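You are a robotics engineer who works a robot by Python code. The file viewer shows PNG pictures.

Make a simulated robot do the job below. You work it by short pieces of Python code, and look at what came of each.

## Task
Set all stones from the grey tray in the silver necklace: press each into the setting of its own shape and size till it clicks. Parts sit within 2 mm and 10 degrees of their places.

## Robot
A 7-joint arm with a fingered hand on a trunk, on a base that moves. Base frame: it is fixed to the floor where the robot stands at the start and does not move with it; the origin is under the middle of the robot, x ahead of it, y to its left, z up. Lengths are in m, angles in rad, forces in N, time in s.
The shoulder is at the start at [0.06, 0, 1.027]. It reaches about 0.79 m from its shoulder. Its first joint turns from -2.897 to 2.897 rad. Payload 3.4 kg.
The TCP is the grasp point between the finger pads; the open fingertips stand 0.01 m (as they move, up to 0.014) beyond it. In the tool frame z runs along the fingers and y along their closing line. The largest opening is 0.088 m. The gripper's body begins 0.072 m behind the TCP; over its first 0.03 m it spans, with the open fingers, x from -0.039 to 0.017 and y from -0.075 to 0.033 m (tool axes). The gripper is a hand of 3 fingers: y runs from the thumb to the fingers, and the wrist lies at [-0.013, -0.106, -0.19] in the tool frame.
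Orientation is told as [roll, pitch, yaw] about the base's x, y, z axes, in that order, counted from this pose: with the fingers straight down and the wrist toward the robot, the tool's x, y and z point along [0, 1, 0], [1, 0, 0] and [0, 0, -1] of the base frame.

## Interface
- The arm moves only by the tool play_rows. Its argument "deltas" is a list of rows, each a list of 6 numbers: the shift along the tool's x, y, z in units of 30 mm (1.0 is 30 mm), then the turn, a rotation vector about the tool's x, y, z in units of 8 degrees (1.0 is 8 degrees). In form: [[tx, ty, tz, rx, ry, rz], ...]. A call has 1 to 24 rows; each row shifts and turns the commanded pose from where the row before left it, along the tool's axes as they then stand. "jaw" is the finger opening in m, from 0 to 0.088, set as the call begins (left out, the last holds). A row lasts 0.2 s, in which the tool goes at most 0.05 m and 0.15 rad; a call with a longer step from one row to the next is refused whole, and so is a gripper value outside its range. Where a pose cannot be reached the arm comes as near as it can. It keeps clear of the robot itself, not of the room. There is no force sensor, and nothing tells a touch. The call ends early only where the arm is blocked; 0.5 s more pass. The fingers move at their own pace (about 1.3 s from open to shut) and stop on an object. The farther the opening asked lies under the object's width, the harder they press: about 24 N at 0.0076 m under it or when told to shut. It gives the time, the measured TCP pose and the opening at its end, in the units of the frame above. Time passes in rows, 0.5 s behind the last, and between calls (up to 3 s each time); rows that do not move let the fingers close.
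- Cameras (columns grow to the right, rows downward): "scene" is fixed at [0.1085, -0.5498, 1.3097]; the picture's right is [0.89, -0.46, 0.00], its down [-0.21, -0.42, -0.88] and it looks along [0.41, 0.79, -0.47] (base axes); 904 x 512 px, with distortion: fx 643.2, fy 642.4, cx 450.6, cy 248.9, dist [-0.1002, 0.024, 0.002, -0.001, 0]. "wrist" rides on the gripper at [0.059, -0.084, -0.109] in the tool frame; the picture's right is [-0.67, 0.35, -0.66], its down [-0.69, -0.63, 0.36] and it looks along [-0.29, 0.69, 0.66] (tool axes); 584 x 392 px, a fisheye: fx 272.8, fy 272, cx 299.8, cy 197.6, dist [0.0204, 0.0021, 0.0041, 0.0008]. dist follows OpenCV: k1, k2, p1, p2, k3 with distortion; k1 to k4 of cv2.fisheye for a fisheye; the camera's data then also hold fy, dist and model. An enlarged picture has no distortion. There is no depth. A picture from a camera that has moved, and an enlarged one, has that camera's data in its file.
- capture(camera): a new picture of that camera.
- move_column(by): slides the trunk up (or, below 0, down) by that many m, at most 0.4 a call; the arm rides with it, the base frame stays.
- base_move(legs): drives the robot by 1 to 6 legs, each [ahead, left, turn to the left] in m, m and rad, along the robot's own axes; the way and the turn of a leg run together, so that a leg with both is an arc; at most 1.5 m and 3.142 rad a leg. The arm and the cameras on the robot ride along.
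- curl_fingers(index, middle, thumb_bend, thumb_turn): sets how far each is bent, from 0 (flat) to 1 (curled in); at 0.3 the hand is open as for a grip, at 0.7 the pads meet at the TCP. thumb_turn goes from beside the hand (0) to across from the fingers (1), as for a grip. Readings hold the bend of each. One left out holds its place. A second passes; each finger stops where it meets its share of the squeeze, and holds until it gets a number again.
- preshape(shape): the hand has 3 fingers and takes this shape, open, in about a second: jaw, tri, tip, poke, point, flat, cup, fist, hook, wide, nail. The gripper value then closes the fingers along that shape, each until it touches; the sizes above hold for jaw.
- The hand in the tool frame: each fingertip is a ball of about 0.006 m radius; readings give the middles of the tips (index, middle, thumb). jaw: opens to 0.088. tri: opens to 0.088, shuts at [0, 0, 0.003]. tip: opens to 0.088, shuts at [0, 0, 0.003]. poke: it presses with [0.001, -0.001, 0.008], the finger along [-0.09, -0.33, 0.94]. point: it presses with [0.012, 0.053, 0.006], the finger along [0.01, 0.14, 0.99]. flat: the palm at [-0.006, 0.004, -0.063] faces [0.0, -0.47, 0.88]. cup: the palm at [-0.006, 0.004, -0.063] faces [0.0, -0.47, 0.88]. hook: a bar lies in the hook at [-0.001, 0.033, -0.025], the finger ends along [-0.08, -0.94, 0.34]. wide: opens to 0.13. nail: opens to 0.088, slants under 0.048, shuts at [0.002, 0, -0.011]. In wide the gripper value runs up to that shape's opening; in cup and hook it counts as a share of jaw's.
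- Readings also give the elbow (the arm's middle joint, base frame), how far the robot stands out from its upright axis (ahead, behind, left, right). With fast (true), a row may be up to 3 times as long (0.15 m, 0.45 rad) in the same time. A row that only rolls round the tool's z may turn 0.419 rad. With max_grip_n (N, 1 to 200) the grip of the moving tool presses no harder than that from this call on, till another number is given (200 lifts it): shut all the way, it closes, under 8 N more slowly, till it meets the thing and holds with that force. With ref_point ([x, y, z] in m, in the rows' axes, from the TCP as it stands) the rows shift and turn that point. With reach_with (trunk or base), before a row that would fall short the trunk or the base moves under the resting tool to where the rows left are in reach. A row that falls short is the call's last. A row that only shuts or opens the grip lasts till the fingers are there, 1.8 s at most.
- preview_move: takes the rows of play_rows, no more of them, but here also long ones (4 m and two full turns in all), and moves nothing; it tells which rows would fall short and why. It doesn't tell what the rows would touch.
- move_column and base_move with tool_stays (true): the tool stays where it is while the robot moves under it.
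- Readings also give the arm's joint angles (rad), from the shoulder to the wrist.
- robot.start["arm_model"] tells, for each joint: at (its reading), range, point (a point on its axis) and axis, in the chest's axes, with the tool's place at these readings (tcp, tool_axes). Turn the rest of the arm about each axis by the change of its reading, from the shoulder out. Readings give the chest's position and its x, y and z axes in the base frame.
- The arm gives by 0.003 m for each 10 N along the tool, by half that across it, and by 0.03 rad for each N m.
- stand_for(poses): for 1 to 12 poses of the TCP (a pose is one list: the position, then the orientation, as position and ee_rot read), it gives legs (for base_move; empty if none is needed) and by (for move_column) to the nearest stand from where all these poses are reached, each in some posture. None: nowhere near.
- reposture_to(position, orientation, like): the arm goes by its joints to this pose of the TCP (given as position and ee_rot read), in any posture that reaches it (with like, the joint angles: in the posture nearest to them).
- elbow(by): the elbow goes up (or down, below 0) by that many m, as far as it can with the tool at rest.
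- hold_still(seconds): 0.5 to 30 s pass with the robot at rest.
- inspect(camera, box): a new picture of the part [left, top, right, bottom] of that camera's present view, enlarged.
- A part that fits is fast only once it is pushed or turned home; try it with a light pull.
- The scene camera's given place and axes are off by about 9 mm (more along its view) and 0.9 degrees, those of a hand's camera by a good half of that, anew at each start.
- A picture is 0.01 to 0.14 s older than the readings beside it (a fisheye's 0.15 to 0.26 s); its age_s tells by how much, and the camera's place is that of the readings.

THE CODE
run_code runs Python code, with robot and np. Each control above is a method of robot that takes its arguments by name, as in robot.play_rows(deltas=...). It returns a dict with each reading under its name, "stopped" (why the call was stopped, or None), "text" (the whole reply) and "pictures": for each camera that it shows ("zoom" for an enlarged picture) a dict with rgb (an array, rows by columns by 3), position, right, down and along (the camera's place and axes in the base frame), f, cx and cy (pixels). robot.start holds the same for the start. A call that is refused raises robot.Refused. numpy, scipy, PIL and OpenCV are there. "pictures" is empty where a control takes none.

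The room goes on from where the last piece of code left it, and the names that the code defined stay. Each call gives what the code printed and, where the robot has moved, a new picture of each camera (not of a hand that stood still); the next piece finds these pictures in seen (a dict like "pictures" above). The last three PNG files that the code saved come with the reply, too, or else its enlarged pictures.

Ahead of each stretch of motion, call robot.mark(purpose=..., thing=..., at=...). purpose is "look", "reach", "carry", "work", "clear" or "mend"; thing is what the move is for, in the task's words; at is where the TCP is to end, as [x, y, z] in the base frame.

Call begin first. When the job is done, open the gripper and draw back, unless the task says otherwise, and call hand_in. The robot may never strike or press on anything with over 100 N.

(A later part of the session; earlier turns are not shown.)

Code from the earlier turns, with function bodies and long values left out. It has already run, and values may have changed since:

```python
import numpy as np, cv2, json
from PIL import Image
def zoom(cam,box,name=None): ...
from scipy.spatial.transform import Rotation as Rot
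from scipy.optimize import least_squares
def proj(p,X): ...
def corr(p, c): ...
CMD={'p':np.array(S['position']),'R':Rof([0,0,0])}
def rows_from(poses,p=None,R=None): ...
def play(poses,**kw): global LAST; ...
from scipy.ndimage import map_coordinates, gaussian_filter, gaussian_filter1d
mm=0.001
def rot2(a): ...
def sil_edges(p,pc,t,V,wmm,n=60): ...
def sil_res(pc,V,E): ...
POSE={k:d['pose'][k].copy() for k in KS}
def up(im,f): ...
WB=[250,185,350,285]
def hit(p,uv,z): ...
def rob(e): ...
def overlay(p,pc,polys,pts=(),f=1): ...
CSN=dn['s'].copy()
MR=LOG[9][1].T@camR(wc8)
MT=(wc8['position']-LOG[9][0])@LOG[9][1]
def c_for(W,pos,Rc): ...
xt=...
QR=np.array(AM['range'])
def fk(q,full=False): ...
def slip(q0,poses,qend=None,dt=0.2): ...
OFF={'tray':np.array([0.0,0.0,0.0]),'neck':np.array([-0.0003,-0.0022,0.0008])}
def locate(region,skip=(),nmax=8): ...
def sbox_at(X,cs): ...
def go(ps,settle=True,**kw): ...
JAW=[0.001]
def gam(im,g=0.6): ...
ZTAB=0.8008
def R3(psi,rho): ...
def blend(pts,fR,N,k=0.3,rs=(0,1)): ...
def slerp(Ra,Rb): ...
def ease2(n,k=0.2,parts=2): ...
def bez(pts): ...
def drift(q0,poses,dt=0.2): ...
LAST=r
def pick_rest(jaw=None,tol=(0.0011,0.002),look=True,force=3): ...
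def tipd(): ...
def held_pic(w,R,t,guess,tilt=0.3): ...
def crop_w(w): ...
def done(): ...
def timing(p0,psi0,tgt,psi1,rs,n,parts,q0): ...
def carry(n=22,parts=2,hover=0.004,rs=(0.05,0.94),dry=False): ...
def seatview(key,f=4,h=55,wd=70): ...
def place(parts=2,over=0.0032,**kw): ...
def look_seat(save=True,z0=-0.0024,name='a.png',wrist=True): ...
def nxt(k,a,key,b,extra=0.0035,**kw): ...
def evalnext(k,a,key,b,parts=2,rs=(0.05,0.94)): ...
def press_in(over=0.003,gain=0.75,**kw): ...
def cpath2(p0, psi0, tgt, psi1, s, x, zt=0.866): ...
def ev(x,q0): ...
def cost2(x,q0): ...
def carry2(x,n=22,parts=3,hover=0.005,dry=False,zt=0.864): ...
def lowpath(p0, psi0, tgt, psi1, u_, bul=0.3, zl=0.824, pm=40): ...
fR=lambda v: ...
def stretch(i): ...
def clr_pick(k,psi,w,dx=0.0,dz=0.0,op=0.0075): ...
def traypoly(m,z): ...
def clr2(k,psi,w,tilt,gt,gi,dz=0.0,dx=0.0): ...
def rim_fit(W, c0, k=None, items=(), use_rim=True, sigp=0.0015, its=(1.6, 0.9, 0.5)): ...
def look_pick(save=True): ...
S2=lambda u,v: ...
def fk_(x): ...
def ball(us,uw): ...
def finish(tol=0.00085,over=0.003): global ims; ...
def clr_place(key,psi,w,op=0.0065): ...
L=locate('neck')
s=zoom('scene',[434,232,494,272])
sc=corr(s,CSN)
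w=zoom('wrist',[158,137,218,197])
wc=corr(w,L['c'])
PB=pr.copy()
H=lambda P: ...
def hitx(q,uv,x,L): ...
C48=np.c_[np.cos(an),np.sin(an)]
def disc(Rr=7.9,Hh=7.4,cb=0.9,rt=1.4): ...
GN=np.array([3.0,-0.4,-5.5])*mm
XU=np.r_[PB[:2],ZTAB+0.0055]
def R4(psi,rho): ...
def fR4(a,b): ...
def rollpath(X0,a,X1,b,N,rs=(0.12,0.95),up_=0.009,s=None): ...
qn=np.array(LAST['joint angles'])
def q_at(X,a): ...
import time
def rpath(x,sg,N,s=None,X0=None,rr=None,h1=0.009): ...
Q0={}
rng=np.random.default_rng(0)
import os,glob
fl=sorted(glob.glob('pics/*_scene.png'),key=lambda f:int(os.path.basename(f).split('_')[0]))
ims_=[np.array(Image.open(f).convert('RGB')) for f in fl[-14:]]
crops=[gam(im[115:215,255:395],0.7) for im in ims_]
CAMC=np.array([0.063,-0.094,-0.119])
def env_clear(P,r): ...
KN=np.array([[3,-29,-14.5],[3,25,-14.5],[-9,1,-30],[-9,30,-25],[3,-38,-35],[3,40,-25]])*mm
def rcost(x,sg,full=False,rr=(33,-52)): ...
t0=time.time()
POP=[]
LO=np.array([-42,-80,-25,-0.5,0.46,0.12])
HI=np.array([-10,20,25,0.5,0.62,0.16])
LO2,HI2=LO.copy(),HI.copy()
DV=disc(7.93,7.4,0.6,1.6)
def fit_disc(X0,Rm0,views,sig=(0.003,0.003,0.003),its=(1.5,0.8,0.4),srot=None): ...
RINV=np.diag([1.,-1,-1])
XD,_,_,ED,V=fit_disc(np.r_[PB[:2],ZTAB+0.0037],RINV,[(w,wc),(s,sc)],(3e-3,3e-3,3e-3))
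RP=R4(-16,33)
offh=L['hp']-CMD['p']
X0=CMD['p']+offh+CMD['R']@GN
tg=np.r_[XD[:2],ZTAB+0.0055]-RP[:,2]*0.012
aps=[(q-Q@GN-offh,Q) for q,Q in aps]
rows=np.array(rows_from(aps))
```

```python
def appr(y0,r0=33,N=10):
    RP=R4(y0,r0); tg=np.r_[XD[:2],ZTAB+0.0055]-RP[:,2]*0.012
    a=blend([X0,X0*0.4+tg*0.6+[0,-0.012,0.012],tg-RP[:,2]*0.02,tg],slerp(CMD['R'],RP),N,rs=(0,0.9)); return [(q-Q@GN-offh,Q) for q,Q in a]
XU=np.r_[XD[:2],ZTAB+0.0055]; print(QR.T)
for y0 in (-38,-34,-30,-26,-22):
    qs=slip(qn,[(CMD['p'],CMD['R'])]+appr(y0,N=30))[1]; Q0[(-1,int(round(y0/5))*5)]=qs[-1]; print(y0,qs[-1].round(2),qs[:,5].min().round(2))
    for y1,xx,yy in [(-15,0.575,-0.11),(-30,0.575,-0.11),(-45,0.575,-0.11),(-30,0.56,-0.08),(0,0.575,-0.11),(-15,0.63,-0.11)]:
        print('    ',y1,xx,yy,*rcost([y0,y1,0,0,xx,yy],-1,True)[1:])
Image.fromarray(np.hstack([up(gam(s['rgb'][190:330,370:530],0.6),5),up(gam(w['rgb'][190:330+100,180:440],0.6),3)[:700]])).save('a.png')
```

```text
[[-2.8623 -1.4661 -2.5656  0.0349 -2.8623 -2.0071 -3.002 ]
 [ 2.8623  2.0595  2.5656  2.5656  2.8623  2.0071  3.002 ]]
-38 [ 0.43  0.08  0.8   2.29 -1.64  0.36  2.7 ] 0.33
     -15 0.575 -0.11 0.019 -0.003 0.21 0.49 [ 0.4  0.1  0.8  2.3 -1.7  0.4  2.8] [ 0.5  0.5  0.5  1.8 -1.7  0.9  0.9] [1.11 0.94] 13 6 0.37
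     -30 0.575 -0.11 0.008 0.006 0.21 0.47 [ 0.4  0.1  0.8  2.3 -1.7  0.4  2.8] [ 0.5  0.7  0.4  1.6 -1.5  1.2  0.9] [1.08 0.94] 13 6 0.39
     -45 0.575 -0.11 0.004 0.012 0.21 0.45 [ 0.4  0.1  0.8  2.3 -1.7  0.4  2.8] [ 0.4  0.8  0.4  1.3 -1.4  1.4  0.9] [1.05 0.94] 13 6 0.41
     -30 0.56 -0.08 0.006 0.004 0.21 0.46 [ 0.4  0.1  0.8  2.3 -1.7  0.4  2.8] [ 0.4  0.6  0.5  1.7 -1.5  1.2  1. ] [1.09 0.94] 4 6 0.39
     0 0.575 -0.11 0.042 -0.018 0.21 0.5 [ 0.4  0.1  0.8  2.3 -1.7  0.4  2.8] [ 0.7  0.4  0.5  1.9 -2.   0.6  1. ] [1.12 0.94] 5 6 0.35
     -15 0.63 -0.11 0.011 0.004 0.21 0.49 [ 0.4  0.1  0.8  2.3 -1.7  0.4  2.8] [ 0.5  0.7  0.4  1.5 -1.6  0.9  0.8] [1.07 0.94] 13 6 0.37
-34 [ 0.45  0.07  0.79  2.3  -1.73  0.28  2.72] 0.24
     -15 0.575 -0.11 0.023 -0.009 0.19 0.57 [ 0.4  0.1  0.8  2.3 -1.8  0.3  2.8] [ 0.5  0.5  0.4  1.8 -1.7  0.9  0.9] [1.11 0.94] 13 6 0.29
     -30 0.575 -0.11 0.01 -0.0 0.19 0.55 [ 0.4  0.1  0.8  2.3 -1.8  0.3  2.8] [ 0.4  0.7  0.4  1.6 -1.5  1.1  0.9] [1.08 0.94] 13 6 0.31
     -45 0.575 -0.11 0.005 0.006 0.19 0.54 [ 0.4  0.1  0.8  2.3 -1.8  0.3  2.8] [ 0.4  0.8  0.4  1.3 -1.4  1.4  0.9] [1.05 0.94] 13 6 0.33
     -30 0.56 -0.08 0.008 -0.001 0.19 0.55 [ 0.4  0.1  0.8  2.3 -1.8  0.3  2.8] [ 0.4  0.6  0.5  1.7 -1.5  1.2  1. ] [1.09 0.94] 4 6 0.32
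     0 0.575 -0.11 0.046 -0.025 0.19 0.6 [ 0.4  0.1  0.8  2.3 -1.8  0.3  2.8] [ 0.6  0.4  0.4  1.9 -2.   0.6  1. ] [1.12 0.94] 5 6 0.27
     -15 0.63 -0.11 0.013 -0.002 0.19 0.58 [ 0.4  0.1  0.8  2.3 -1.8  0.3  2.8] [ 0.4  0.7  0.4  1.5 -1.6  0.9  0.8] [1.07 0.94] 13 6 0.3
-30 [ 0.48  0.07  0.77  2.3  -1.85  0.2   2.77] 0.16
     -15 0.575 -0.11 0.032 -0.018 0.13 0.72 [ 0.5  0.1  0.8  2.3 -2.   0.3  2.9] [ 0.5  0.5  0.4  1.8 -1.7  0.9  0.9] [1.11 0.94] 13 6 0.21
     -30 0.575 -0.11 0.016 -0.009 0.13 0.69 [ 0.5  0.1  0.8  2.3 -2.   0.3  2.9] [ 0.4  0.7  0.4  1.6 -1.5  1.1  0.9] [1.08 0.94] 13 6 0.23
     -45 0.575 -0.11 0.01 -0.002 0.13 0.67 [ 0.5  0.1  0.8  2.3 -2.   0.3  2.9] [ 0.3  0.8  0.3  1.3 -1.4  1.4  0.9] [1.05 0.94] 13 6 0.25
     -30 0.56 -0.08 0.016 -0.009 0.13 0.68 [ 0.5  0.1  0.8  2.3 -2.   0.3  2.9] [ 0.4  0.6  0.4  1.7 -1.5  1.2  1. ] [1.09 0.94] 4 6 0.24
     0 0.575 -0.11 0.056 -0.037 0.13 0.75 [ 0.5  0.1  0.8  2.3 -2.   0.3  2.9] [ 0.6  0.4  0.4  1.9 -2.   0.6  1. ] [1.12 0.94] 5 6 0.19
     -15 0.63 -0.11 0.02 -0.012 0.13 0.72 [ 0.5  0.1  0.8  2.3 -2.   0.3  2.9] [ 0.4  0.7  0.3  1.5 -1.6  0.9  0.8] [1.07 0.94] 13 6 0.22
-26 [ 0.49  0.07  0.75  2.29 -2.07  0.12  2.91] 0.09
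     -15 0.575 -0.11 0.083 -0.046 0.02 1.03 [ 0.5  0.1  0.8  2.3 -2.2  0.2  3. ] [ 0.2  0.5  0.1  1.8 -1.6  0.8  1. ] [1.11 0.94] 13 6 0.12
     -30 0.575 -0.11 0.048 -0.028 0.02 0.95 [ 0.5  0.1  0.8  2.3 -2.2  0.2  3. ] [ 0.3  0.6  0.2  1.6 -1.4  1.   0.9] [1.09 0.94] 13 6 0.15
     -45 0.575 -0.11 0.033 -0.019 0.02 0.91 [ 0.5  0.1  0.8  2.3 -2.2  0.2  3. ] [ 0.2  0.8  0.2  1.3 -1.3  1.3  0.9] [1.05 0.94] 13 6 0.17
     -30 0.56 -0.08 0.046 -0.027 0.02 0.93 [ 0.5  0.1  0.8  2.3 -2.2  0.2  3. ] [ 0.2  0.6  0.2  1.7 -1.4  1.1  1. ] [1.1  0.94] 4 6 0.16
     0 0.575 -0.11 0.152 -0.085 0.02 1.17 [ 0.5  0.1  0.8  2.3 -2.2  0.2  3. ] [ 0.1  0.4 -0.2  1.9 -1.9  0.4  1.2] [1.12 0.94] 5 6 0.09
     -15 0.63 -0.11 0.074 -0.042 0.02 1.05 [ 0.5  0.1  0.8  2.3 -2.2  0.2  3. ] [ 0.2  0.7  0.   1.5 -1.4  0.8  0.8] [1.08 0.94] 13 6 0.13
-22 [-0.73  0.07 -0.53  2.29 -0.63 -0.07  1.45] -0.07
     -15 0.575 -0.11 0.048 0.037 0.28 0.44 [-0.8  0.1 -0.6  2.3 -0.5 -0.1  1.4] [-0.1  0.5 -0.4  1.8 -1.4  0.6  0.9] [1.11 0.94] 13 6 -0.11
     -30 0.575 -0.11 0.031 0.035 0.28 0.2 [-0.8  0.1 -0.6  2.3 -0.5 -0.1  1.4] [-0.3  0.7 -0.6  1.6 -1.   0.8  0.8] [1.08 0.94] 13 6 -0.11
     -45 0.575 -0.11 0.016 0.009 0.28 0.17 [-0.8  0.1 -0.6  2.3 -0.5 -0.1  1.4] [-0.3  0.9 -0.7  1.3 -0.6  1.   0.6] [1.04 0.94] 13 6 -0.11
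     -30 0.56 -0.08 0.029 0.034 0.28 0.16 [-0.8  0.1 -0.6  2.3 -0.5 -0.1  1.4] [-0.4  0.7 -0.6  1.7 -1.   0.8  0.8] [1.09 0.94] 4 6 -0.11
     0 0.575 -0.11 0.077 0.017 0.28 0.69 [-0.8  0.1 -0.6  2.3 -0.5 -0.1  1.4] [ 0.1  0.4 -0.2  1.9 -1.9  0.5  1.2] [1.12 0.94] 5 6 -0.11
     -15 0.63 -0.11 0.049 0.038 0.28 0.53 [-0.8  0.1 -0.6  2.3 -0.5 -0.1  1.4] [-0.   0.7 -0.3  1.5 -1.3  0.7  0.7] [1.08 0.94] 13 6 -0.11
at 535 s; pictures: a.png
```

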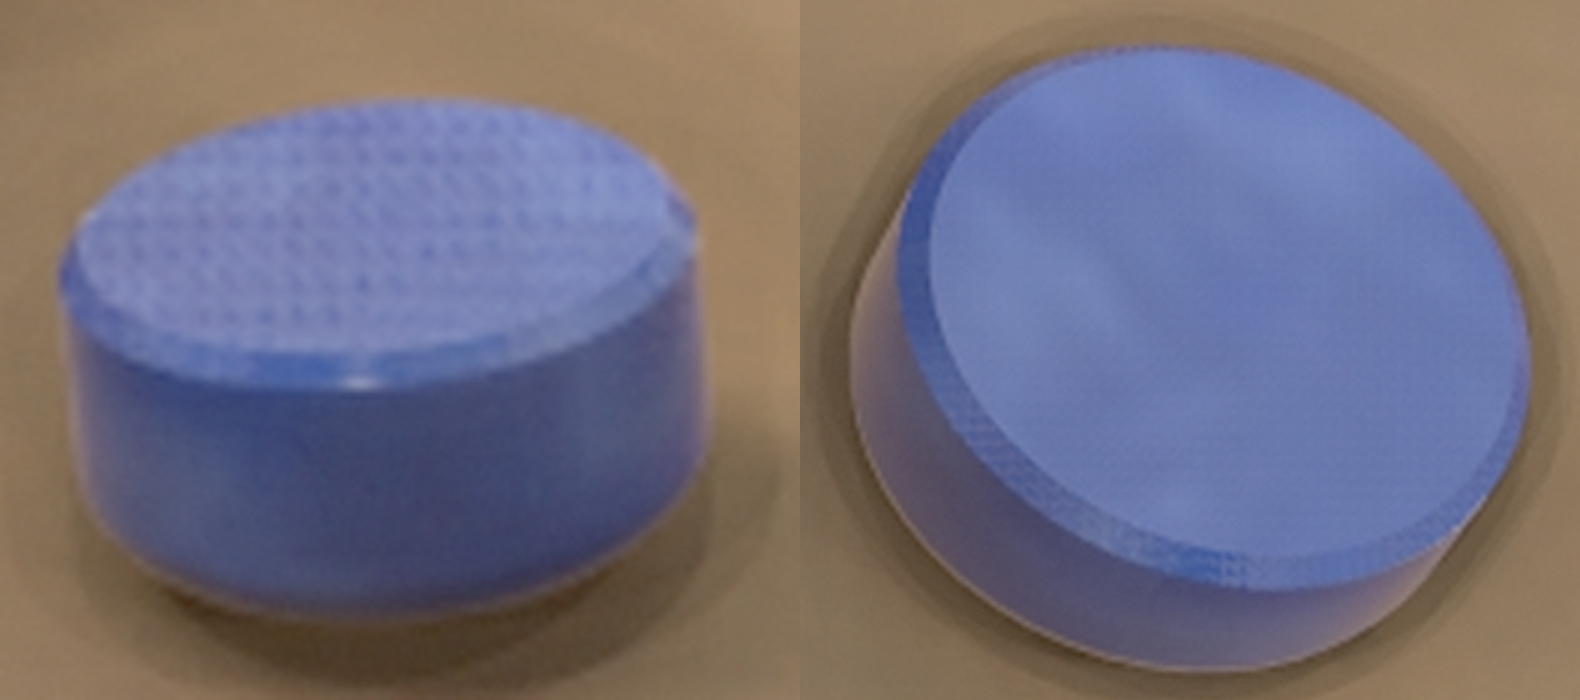

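```python
Sf=(np.array([(78,248),(100,300),(180,335),(320,353),(450,342),(570,305),(650,250),(668,205),(620,140),(520,105),(420,98),(300,112),(170,158)])+0.5)/5-0.5+[370,190]
Sc=(np.array([(60,285),(120,355),(250,385),(350,390),(500,366),(620,312),(695,235)])+0.5)/5-0.5+[370,190]
Wf=(np.array([(130,260),(145,170),(190,105),(270,58),(360,47),(480,72),(600,150),(690,270),(717,380),(700,460),(630,530),(520,556),(400,542),(280,490),(180,390)])+0.5)/3-0.5+[180,190]
Wc=(np.array([(97,250),(130,380),(220,490),(340,565),(480,590),(600,568)])+0.5)/3-0.5+[180,190]
Sb=(np.array([(72,470),(100,535),(200,595),(350,620),(500,600),(640,535),(705,460)])+0.5)/5-0.5+[370,190]
Wb=(np.array([(50,350),(75,460),(160,570),(280,645),(410,672),(540,645),(620,580)])+0.5)/3-0.5+[180,190]
def ring(x,r,z): return np.c_[C48*r,np.full(48,z)]*mm@Rot.from_rotvec([x[3],x[4],0]).as_matrix().T+x[:3]
def fT(x):
    rf,cv,R_,hs=x[5:9]; sh=np.r_[x[9:12]]
    body=np.vstack([ring(x,R_,-cv),ring(x,R_,-hs),ring(x,R_-0.3,-hs-0.8),ring(x,R_-1.2,-hs-1.4)])
    return np.r_[sil_res(sc,ring(x,rf,0),Sf),sil_res(sc,ring(x,R_,-cv),Sc),sil_res(sc,body,Sb),sil_res(wc,ring(x,rf,0)+sh,Wf),sil_res(wc,ring(x,R_,-cv)+sh,Wc),sil_res(wc,body+sh,Wb),(R_-7.93)/0.05,sh/0.0007]
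o=least_squares(fT,np.r_[XD+[0,0,0.0037],0,0,7.3,0.6,7.93,5.8,0,0,0],x_scale=[.001]*3+[.05]*2+[1]*4+[.001]*3); xT=o.x
nT=Rot.from_rotvec([xT[3],xT[4],0]).as_matrix()[:,2]; print(xT.round(4),o.cost,'normal',nT.round(3),'tilt',np.degrees(np.arccos(nT[2])).round(1),'back over table',(xT[2]-ZTAB)*1000)
```

```text
[ 0.5298  0.2493  0.8093 -0.0859 -0.0471  7.4533  0.7023  7.9749  6.0526 -0.0004  0.0002 -0.0002] 62.60994157063294 normal [-0.047  0.086  0.995] tilt 5.6 back over table 8.471075751787737
at 535 s; pictures: none, as the robot has not moved
```

```python
def R5(psi,rho,tl): return R3(np.radians(psi),np.radians(rho))@Rot.from_rotvec([tl,0,0]).as_matrix()
XBK=xT[:3].copy(); RBK=Rot.from_rotvec([xT[3],xT[4],0]).as_matrix()
# stone model, origin in the middle of the flat back, +z out of the back
DV=np.vstack([np.c_[C48*r,np.full(48,-z)] for r,z in [(7.42,0),(7.93,0.7),(7.93,6.05),(7.63,6.85),(6.75,7.45),(3.5,8.0)]])*mm
RP=R5(-40,36,-0.045); XG=XBK-RBK[:,2]*0.0027; tg=XG-RP[:,2]*0.010+[0,0,0.003]; offh=np.array([-0.0008,-0.0004,-0.0012])
X0=CMD['p']+offh+CMD['R']@GN
aps=blend([X0,X0*0.4+tg*0.6+[0,-0.012,0.012],tg-RP[:,2]*0.02,tg],slerp(CMD['R'],RP),11,rs=(0,0.92)); aps=[(q-Q@GN-offh,Q) for q,Q in aps]
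rows=np.array(rows_from(aps)); qs=slip(qn,[(CMD['p'],CMD['R'])]+aps)[1]; cl=[round(env_clear(p+KN@R.T,0.007).min()*1000) for p,R in aps]; print(cl,qs[-1].round(2),np.abs(np.diff(qs,axis=0)).max())
pv=robot.preview_move(deltas=rows.tolist())['text']; print(pv[:200]); assert pv.startswith('every row') and min(cl)>8
robot.mark(purpose='mend',thing='fallen blue stone',at=(XG-RP@GN-offh).tolist())
go(aps,jaw=0.021); JAW[0]=0.021; OFF['neck_keep']=OFF['neck'].copy(); OFF['neck']=offh.copy()
L=locate('neck'); s=zoom('scene',sbox_at(XBK,CSN)); w=zoom('wrist',WB); sc,wc=corr(s,CSN),corr(w,L['c']); V=DV@RBK.T+XBK
Image.fromarray(gam(np.hstack([overlay(s,sc,[V[:48]],[]),overlay(w,wc,[V[:48]],[])[:513]]),0.7)).save('a.png')
```

```text
[59, 57, 54, 50, 44, 37, 30, 23, 19, 17, 16] [ 0.46  0.09  0.86  2.32 -1.79  0.42  2.92] 0.3572322635468521
every row is in reach
fingertips at the last pose, as now bent (base frame): [[0.529, 0.242, 0.822], [0.505, 0.225, 0.842], [0.52, 0.246, 0.822]]
t 537.7 gap 0.0213 q [0.518, 0.11, 0.916, 2.309, -1.796, 0.435, 2.913]    meas-cmd mm [0.5 0.9 0.3] rot [ 0.0022 -0.0006 -0.0004]
   locate neck [('orangeR', 31), ('yellowR', 32), ('redR', 33), ('pinkR', 39)] cost 8 hand-CMD [-0.4  1.  -1.4] rot [-1. -2. -1.]
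at 538 s; pictures: scene, wrist, a.png
```

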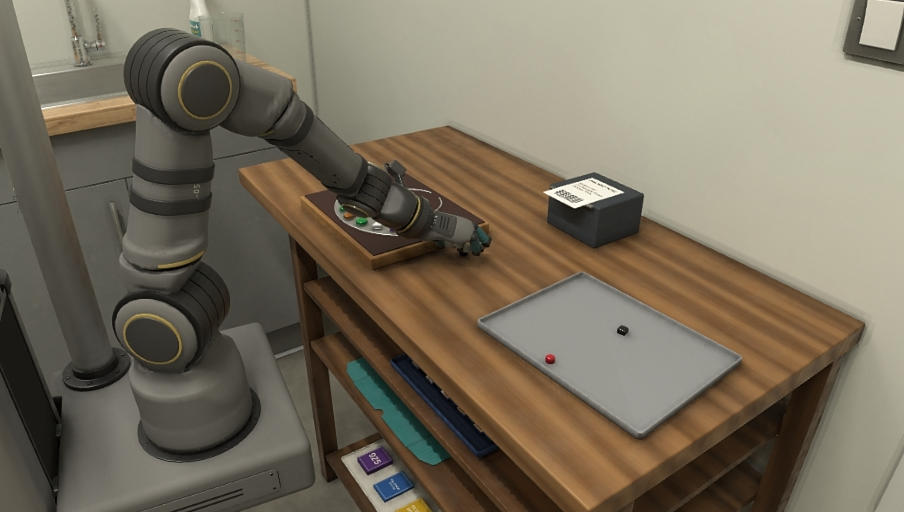

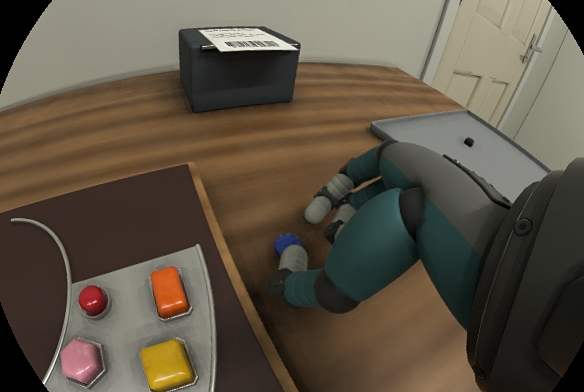

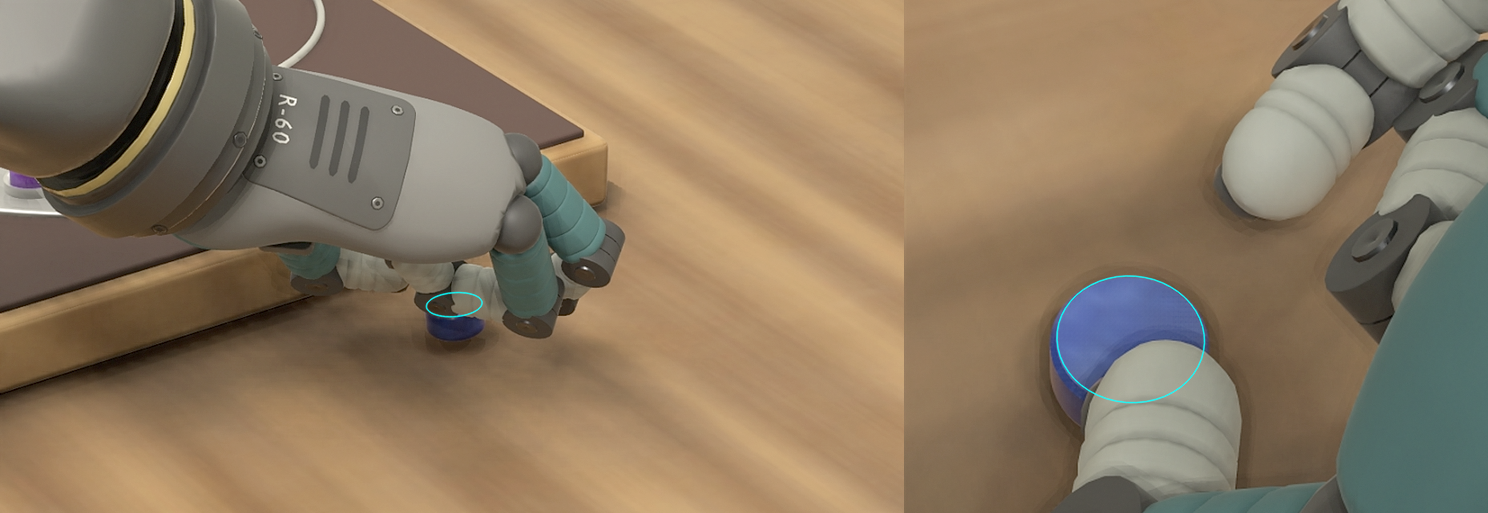

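```python
GN=np.array([3.0,-0.4,-5.7])*mm
def look_disc(save=True):
    global L,s,w,sc,wc,XB2,RB2
    L=locate('neck'); s=zoom('scene',sbox_at(XBK,CSN)); w=zoom('wrist',WB); sc,wc=corr(s,CSN),corr(w,L['c'])
    XB2,RB2,c_,ED,V=fit_disc(XBK,RBK,[(w,wc),(s,sc)],(0.001,0.001,0.0004),srot=0.04)
    nl=L['hp']+L['hR']@GN; err=XB2-RB2[:,2]*0.0027-nl
    print('   stone-map',((XB2-XBK)*1000).round(2),'normal',RB2[:,2].round(3),round(c_,1),[len(e[0]) for e in ED],'to go',(err*1000).round(2),'tool',(err@L['hR']*1000).round(2),'nail height',round((nl[2]-ZTAB)*1000,1))
    u,v=proj(sc,XBK)[0].astype(int); a=up(overlay(s,sc,[V[:48]],[ED[1][0]])[v-85:v+86,u-130:u+130],3)
    Image.fromarray(gam(np.hstack([a,overlay(w,wc,[V[:48]],[ED[0][0]])[:513]]),0.7)).save('a.png'); return err
err=look_disc(); p0=CMD['p'].copy(); R=CMD['R']; OFF['neck']=L['hp']-p0
ps=[(p0+err*[0.5,0.5,0.35],R),(p0+err*[0.9,0.9,0.75],R),(p0+err,R)]
pv=robot.preview_move(deltas=rows_from(ps))['text']; assert pv.startswith('every row'),pv
go(ps); err=look_disc()
```

```text
locate neck [('orangeR', 31), ('yellowR', 32), ('redR', 33), ('pinkR', 39)] cost 8 hand-CMD [-0.4  1.  -1.4] rot [-1. -2. -1.]
   stone-map [-0.03  0.06 -0.01] normal [-0.041  0.087  0.995] 2.2 [32, 31] to go [  3.74   2.96 -11.01] tool [-2.7   0.41 11.68] nail height 16.8
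t 539.4 gap 0.0213 q [0.499, 0.182, 0.913, 2.3, -1.871, 0.489, 2.962]    meas-cmd mm [ 2.2  0.2 -1.2] rot [ 0.0022 -0.0006 -0.0004]
   locate neck [('orangeR', 31), ('yellowR', 32), ('redR', 33), ('pinkR', 39)] cost 8 hand-CMD [-0.9  0.4 -1.1] rot [-1. -2. -1.]
   stone-map [-0.06  0.06 -0.  ] normal [-0.045  0.085  0.995] 0.9 [35, 2] to go [ 0.48  0.61 -0.33] tool [ 0.43 -0.06  0.72] nail height 6.1
at 539 s; pictures: scene, wrist, a.png
```

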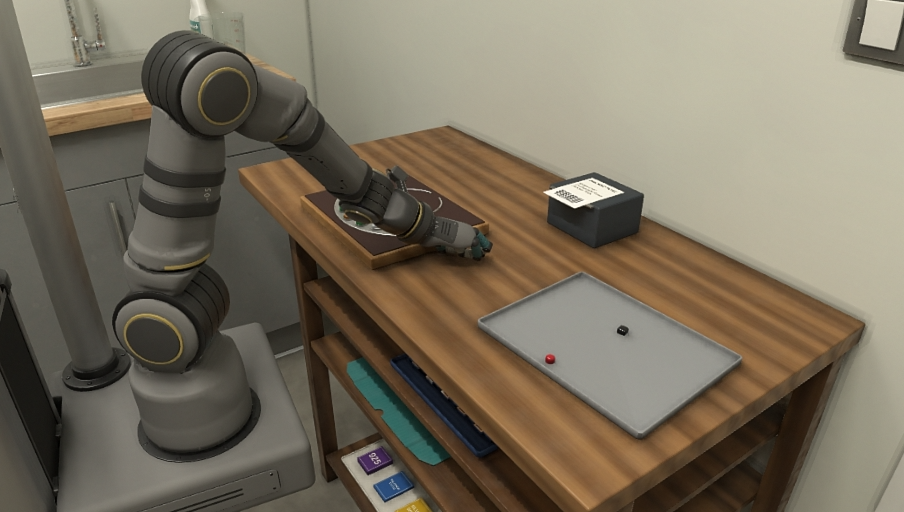

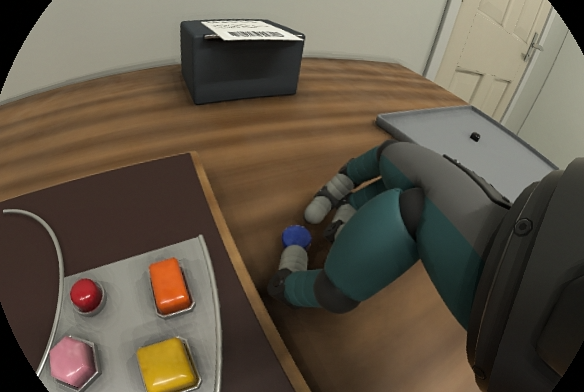

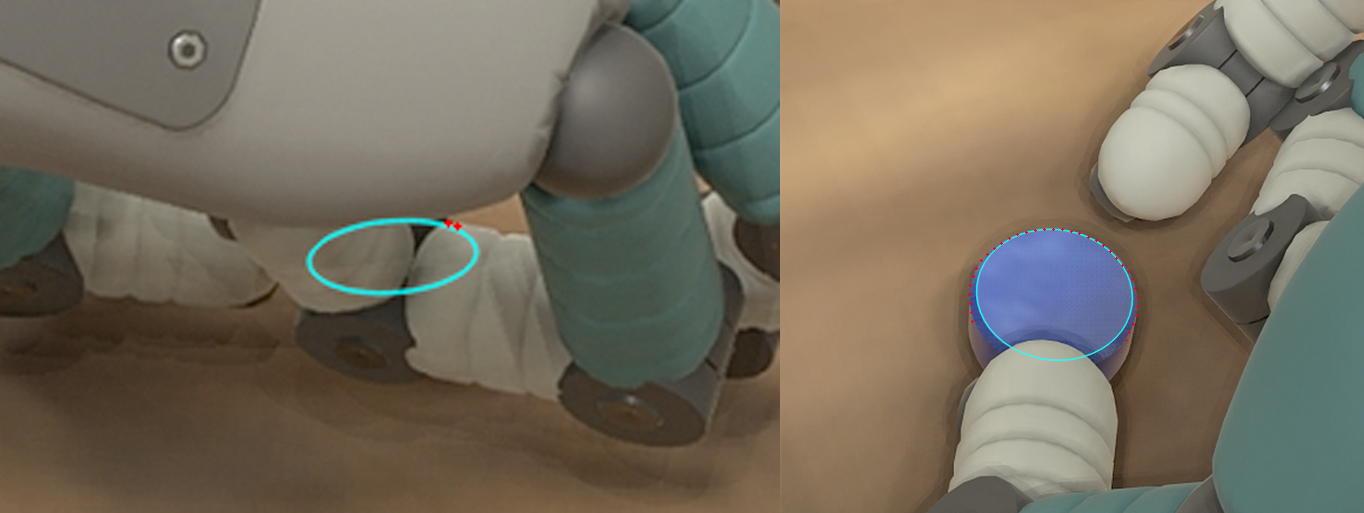

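```python
go([(CMD['p']+err*[1.15,1.15,0.8],CMD['R'])]); err=look_disc(); uh=L['hR'][:,0]*[1,1,0]; uh/=np.linalg.norm(uh); print('u',err@uh*1000)
def held_disc(g,sig=(0.001,0.001,0.001),srot=0.06):
    w_=zoom('wrist',WB); q=corr(w_,c_for(w_,MT.copy(),MR)); X,Rm,c_,ED,V=fit_disc(g[0],g[1],[(w_,q)],sig,srot=srot)
    print('   held',(X*1000).round(2),'normal',Rm[:,2].round(3),round(c_,1),len(ED[0][0]),'nail line in stone',((GN-X)@Rm*1000).round(2),'tips',tipd())
    return (X,Rm),overlay(w_,q,[V[:48]],[ED[0][0]])
if -0.0009<err@uh<0.0004 and abs(err[2])<0.0007:
    g0=((XB2-L['hp'])@L['hR'],L['hR'].T@RB2); print('   before',(g0[0]*1000).round(2),g0[1][:,2].round(3))
    play([(CMD['p'],CMD['R'])],jaw=0.0,max_grip_n=3); JAW[0]=0
    err=look_disc(); HD=((XB2-L['hp'])@L['hR'],L['hR'].T@RB2); print((HD[0]*1000).round(2),HD[1][:,2].round(3),tipd())
    Image.fromarray(up(gam(w['rgb'][150:450,100:400],0.6),3)).save('b.png')
```

```text
t 540.5 gap 0.0213 q [0.496, 0.187, 0.913, 2.297, -1.873, 0.494, 2.962]    meas-cmd mm [ 1.3  0.6 -1.3] rot [ 0.0022 -0.0006 -0.0004]
   locate neck [('orangeR', 31), ('yellowR', 32), ('redR', 33), ('pinkR', 39)] cost 8 hand-CMD [-0.9  0.5 -1.6] rot [-1. -2. -1.]
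   stone-map [-0.06  0.04  0.  ] normal [-0.045  0.085  0.995] 0.8 [35, 1] to go [-0.08 -0.22  0.44] tool [ 0.08  0.1  -0.48] nail height 5.3
u -0.22187656363219202
   before [ 4.74 -0.44 -8.31] [ 0.615 -0.051 -0.787]
t 541.8 gap 0.0121 q [0.497, 0.187, 0.913, 2.297, -1.873, 0.494, 2.962]    meas-cmd mm [ 1.2  0.5 -1.2] rot [ 0.0022 -0.0006 -0.0004]
   locate neck [('orangeR', 31), ('yellowR', 32), ('redR', 33), ('pinkR', 39)] cost 8 hand-CMD [-0.6  0.4 -1.5] rot [-1. -2. -1.]
   stone-map [ 0.38  0.75 -0.03] normal [-0.054  0.073  0.996] 2.6 [29, 1] to go [0.16 0.58 0.3 ] tool [ 0.62 -0.26  0.07] nail height 5.5
[ 5.25 -0.79 -7.78] [ 0.603 -0.05  -0.796] 24.9
at 542 s; pictures: scene, wrist, a.png, b.png
```

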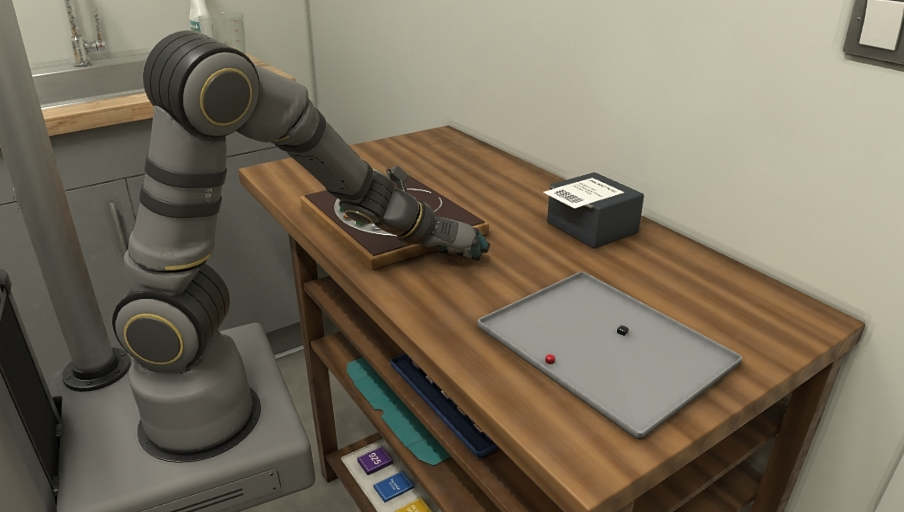

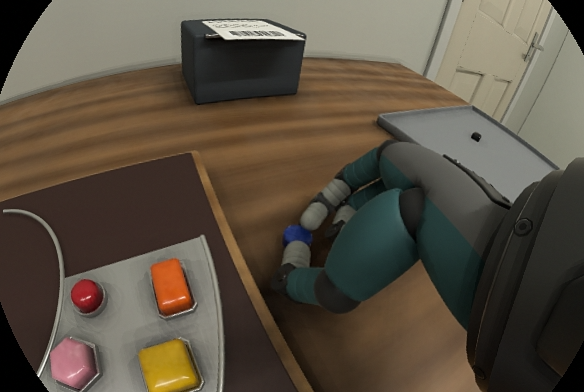

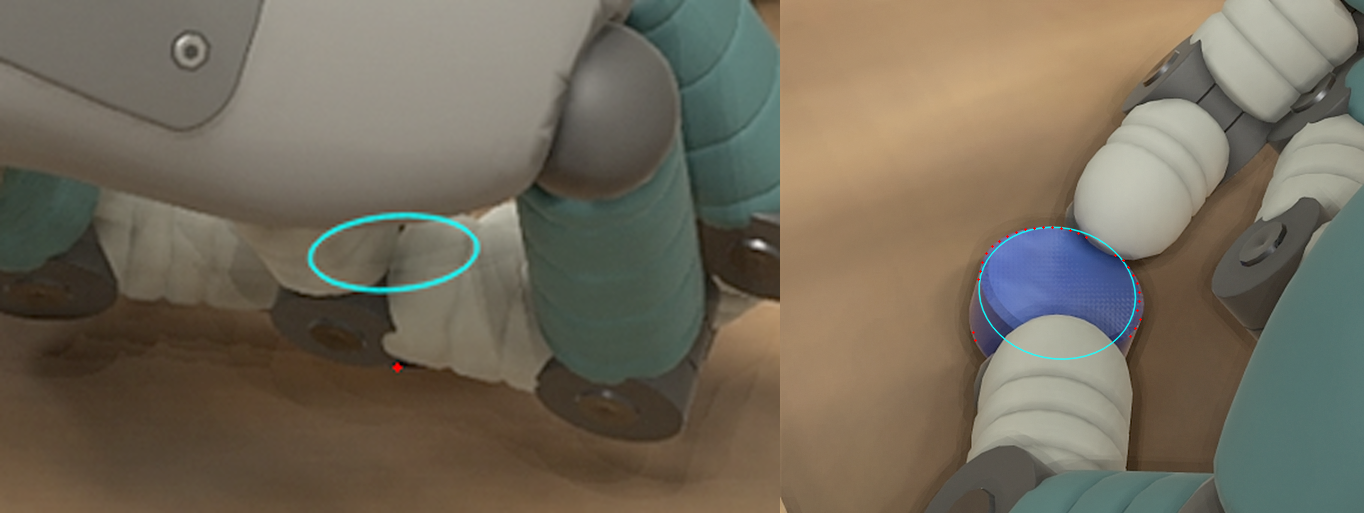

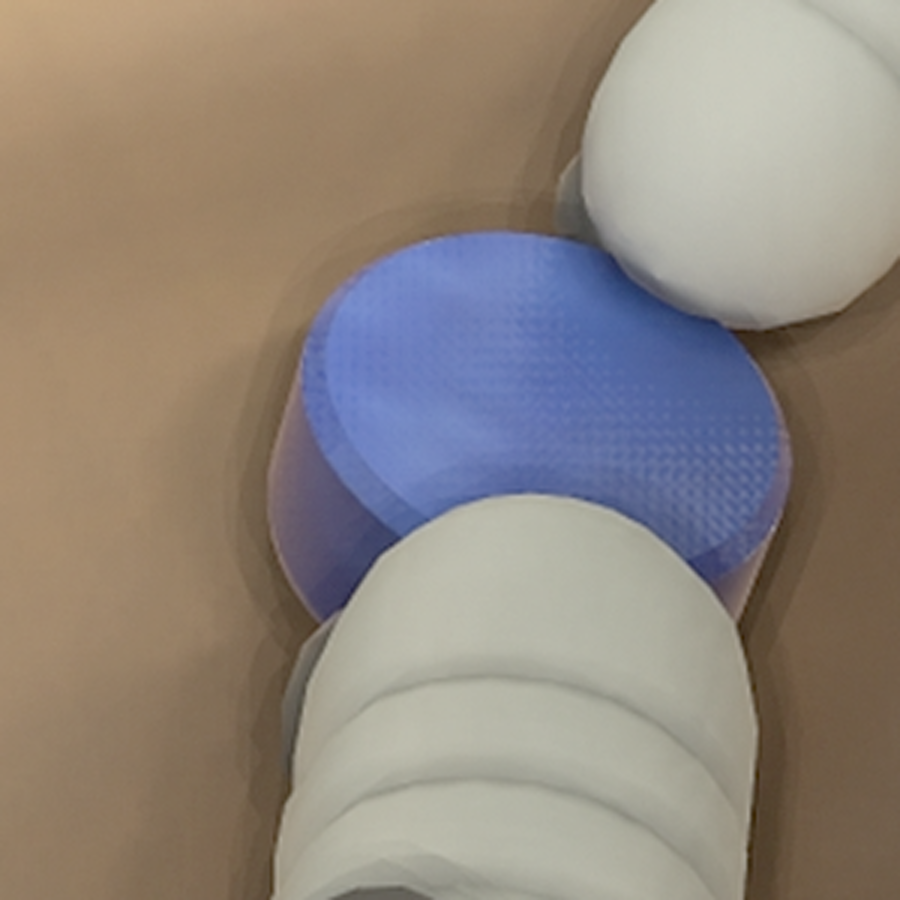

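```python
def fit_face(w_,Pf,Pc,Pb,g):
    q=corr(w_,c_for(w_,MT.copy(),MR))
    def rg(x,r,z): return np.c_[C48*r,np.full(48,z)]*mm@(Rot.from_rotvec(x[3:6]).as_matrix()@g[1]).T+x[:3]
    def f(x):
        body=DV@(Rot.from_rotvec(x[3:6]).as_matrix()@g[1]).T+x[:3]
        return np.r_[sil_res(q,rg(x,7.42,0),Pf),sil_res(q,rg(x,7.93,-0.7),Pc),sil_res(q,body,Pb),(x[1]-g[0][1])/0.0007,x[3:6]/2]
    o=least_squares(f,np.r_[g[0],0,0,0],x_scale=[.001]*3+[.05]*3); X,Rm=o.x[:3],Rot.from_rotvec(o.x[3:6]).as_matrix()@g[1]
    print('   face fit',(X*1000).round(2),'normal',Rm[:,2].round(3),'angle',np.degrees(np.arctan2(Rm[0,2],-Rm[2,2])).round(1),round(o.cost,1),'nail line in stone',((GN-X)@Rm*1000).round(2)); return X,Rm
T3=lambda P:(np.array(P)+0.5)/3-0.5+[100,150]
HD=fit_face(w,T3([(325,360),(335,310),(375,268),(440,240),(510,232),(580,243),(740,335),(775,400),(781,450),(765,500),(730,538),(690,556),(420,518),(370,465),(338,410)]),T3([(300,380),(315,440),(350,495),(395,538),(715,580),(760,540),(790,470)]),T3([(268,490),(280,560),(315,612),(283,420),(765,555),(745,605)]),HD)
print('world normal',(L['hR']@HD[1][:,2]).round(3),'lowest point over table',((DV@HD[1].T+HD[0])@L['hR'].T+L['hp'])[:,2].min()-ZTAB)
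HD2,im=held_disc(HD,(0.0005,0.0005,0.0005),0.1); Image.fromarray(up(gam(im[150:450,100:400],0.6),3)).save('a.png')
```

```text
face fit [ 5.43 -0.12 -8.66] normal [ 0.547  0.177 -0.818] angle 33.8 9.8 nail line in stone [ 0.03 -0.55 -3.8 ]
world normal [ 0.078 -0.121  0.99 ] lowest point over table 0.0008564161214562604
   held [ 5.4   0.02 -8.63] normal [ 0.524  0.217 -0.824] 1.6 34 nail line in stone [-0.01 -0.61 -3.76] tips 24.9
at 542 s; pictures: a.png
```

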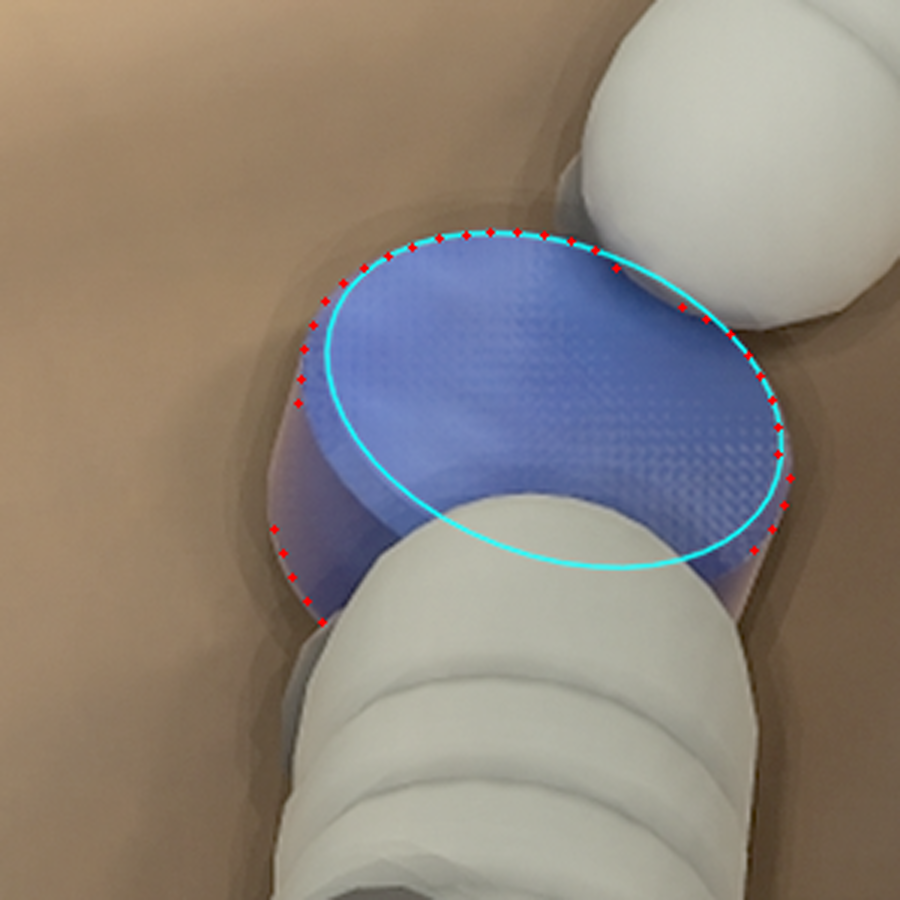

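```python
HD=HD2; CD=HD[0]-HD[1][:,2]*0.0039; offh=L['hp']-CMD['p']; XS=L['hp']+L['hR']@CD; ZFL=ZTAB+0.002
def flip(y1,xx,yy,s,ym=0,r1=-54,tl1=0.07):
    X1=np.array([xx,yy,ZFL+0.0079+0.005]); zt=0.834
    P=bez([XS,XS+[0,0,0.014],np.r_[XS[:2]*0.85+X1[:2]*0.15,zt],np.r_[XS[:2]*0.5+X1[:2]*0.5,zt+0.004],np.r_[XS[:2]*0.15+X1[:2]*0.85,zt],X1+[0,0,0.012],X1])(s); out=[]
    for p,t in zip(P,s):
        u=np.clip((t-0.02)/0.96,0,1); ps_=np.radians(-40+(y1+40)*u+ym*np.sin(np.pi*u)); R=R5(np.degrees(ps_),36+(r1-36)*u,-0.045*(1-u))
        R=Rot.from_rotvec(np.array([-np.sin(ps_),np.cos(ps_),0])*tl1*u).as_matrix()@R; out.append((p-R@CD-offh*(1-t)-np.array([0.0005,0.0005,-0.002])*t,R))
    return out
qn=np.array(LAST['joint angles'])
def fl_time(args,n,parts):
    u_=np.linspace(0,1,121); S,_,qs=drift(qn,flip(*args,u_),dt=1/120); a=np.linalg.norm(np.diff(qs,axis=0),axis=1); a=gaussian_filter1d(a,3,mode='nearest'); a=a**0.7; T=np.r_[0,np.cumsum(a)]; T/=T[-1]
    return np.interp(ease2(n*parts,0.12,parts),T,u_)
for args in [(-35,0.575,-0.11),(-45,0.575,-0.11),(-25,0.575,-0.11),(-35,0.60,-0.11),(-45,0.56,-0.09)]:
    ps=flip(*args,fl_time(args,23,3)); S,_,qs=drift(qn,[(CMD['p'],CMD['R'])]+ps); Ss=S@HD[1]; sa=-Ss[:,2]; p,R=ps[-1]
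    print(args,'down',(sa-np.minimum.accumulate(sa)).max().round(3),'range',Ss.min(0).round(3),Ss.max(0).round(3),'dq',np.abs(np.diff(qs,axis=0)).max().round(2),'q7max',qs[:,6].max().round(2),qs[-1].round(1),'cam',round(min(env_clear(p+R@CAMC,0.02).min() for p,R in ps)*1000),'kn',round(min(env_clear(p+KN@R.T,0.007).min() for p,R in ps)*1000),'stone',round(min(env_clear(p+R@CD,0.009).min() for p,R in ps[8:])*1000),'normal',(R@HD[1][:,2]).round(2),'cam z',(p+R@CAMC).round(3))
print(np.array(rows_from(ps[:2])).round(3))
```

```text
(-35, 0.575, -0.11) down 0.004 range [ 0.    -0.025 -0.004] [0.038 0.    0.016] dq 0.06 q7max 2.96 [ 0.5  0.8  0.5  1.4 -1.5  1.3  0.8] cam 22 kn 7 stone 8 normal [0.74 0.67 0.05] cam z [0.572 0.046 0.843]
(-45, 0.575, -0.11) down 0.002 range [ 0.    -0.03  -0.002] [0.046 0.    0.028] dq 0.07 q7max 2.96 [ 0.4  0.9  0.5  1.2 -1.4  1.5  0.8] cam 22 kn 7 stone 8 normal [0.85 0.53 0.05] cam z [0.599 0.044 0.843]
(-25, 0.575, -0.11) down 0.005 range [ 0.    -0.021 -0.005] [0.032 0.    0.008] dq 0.06 q7max 2.96 [ 0.5  0.7  0.6  1.6 -1.6  1.2  0.8] cam 22 kn 7 stone 8 normal [0.61 0.79 0.05] cam z [0.545 0.043 0.843]
(-35, 0.6, -0.11) down 0.003 range [ 0.    -0.026 -0.003] [0.041 0.    0.022] dq 0.07 q7max 2.96 [ 0.4  0.9  0.5  1.2 -1.5  1.4  0.7] cam 22 kn 7 stone 8 normal [0.74 0.67 0.05] cam z [0.597 0.046 0.843]
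(-45, 0.56, -0.09) down 0.002 range [ 0.    -0.029 -0.002] [0.043 0.    0.023] dq 0.07 q7max 2.96 [ 0.4  0.8  0.5  1.3 -1.4  1.5  0.8] cam 22 kn 7 stone 8 normal [0.85 0.53 0.05] cam z [0.584 0.064 0.843]
[[ 0.014  0.002 -0.023 -0.     0.    -0.   ]
 [ 0.025  0.025 -0.071  0.     0.     0.   ]]
at 542 s; pictures: none, as the robot has not moved
```

```python
args=(-30,0.575,-0.11); fps=flip(*args,fl_time(args,23,3))
pv=robot.preview_move(deltas=rows_from(fps[2::3]))['text']; print(pv[:60]); assert pv.startswith('every row')
robot.mark(purpose='mend',thing='fallen blue stone',at=fps[-1][0].tolist()); ims_=[]; d0=tipd()
for i in range(3):
    r=play(fps[i*23:(i+1)*23]+([fps[-1]] if i==2 else []))
    if r['stopped'] or tipd()<d0-4: print('lost',tipd()); break
    HD,im=held_disc(HD,(0.001,0.0007,0.001),0.1); ims_.append(im[120:480,60:420])
if ims_: Image.fromarray(gam(np.hstack(ims_),0.7)).save('a.png')
s=zoom('scene',[555,365,675,445]); Image.fromarray(gam(s['rgb'],0.8)).save('b.png')
```

```text
every row is in reach
fingertips at the last pose, as now be
t 546.8 gap 0.0 q [0.639, 0.11, 0.887, 2.157, -1.098, 0.452, 1.913]    meas-cmd mm [ 1.8  0.1 -1.6] rot [ 0.0076 -0.0011  0.0037]
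lost 9.5
at 547 s; pictures: scene, wrist, b.png
```

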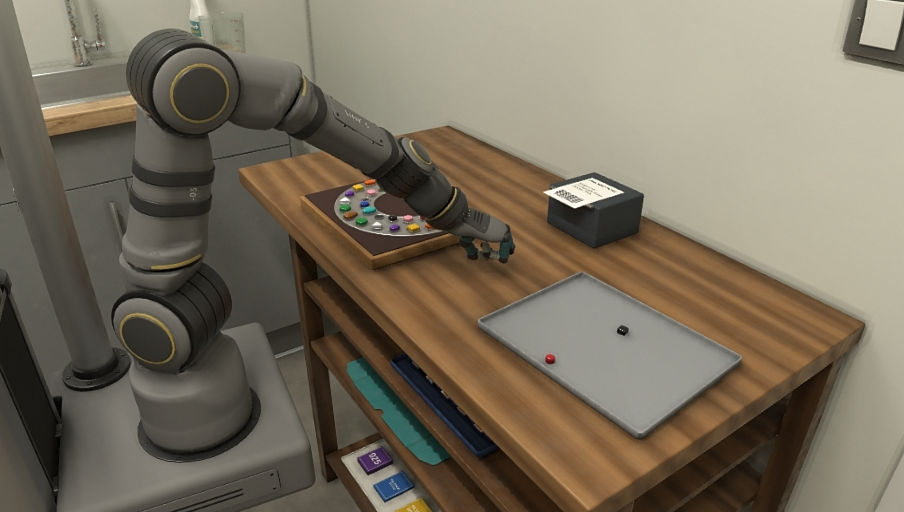

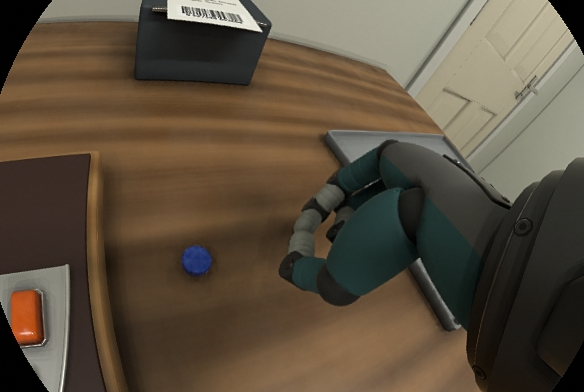

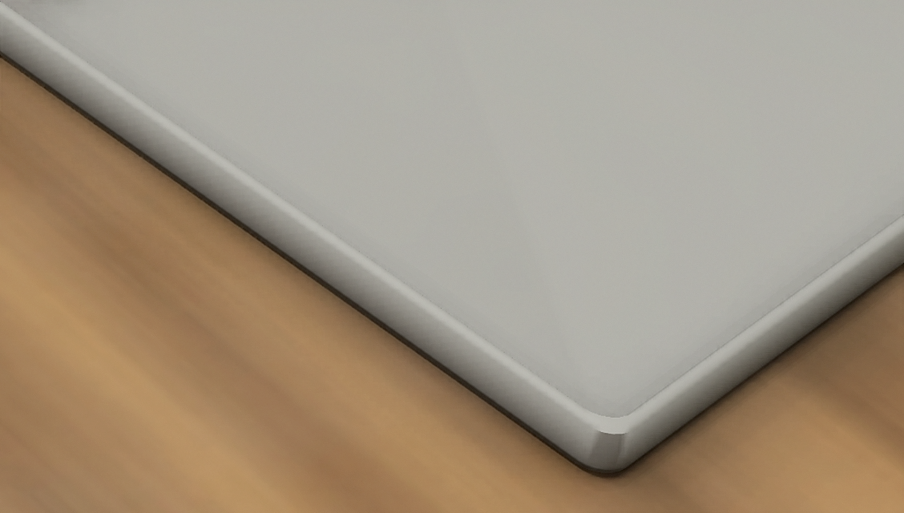

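```python
w=zoom('wrist',[172,235,222,285]); s=zoom('scene',[445,235,505,275])
Image.fromarray(np.hstack([gam(s['rgb'],0.7),gam(w['rgb'],0.6)[35:548]])).save('a.png')
```

```text
at 547 s; pictures: a.png
```

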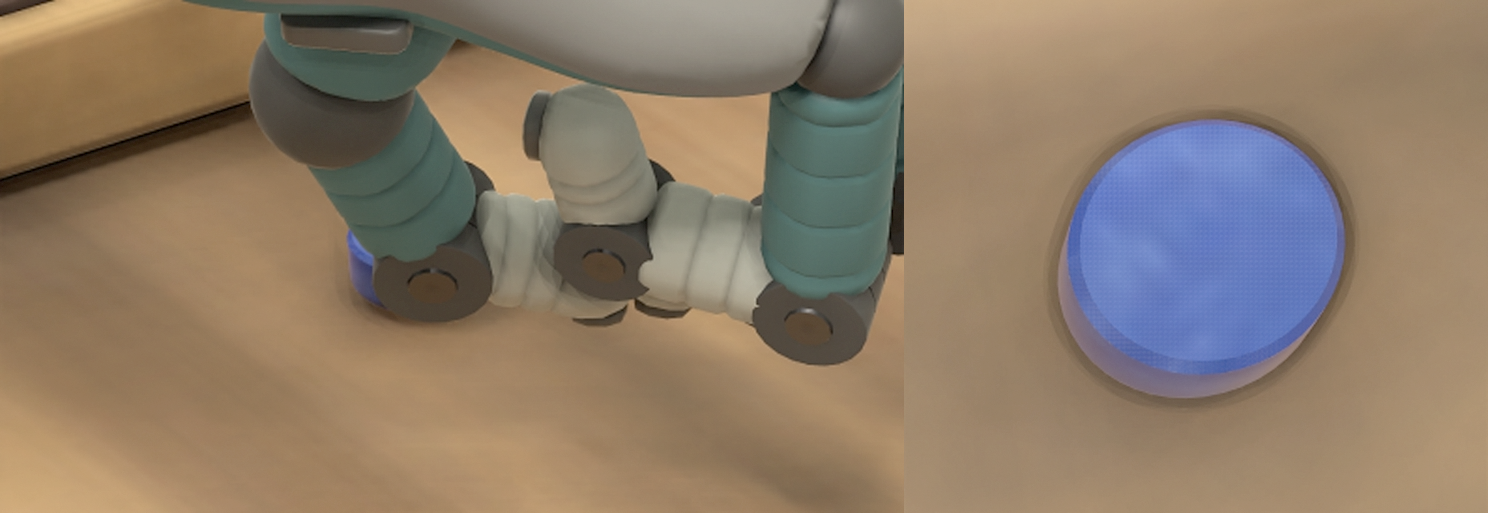

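```python
OFF['neck']=np.array([0.0,0.0,-0.0018]); L=locate('neck'); wc=corr(w,L['c']); sc=corr(s,CSN)
def ring_edges(p,q,X,Rm,r,z,wmm,sign):
    # brightness edges along a circle of the stone
    P3=np.c_[C48*r,np.full(48,z)]*mm@Rm.T+X; P=proj(q,P3); T=np.roll(P,-1,0)-np.roll(P,1,0); N=np.c_[T[:,1],-T[:,0]]; N/=np.linalg.norm(N,axis=1)[:,None]
    if ((P-P.mean(0))*N).sum()<0: N=-N
    s_=p['f']/((X-q['position'])@np.array(q['along']))*mm; return P,N,s_
g=hit(wc,(307,275),ZTAB+0.0084); print(g)
Image.fromarray(up(gam(w['rgb'][130:450,130:470],0.6),3)).save('a.png')
```

```text
no landmarks
   locate neck [] cost 0 hand-CMD [ 0.  -0.  -1.8] rot [ 0.  0. -0.]
[0.5383 0.2344 0.8092]
at 547 s; pictures: a.png
```

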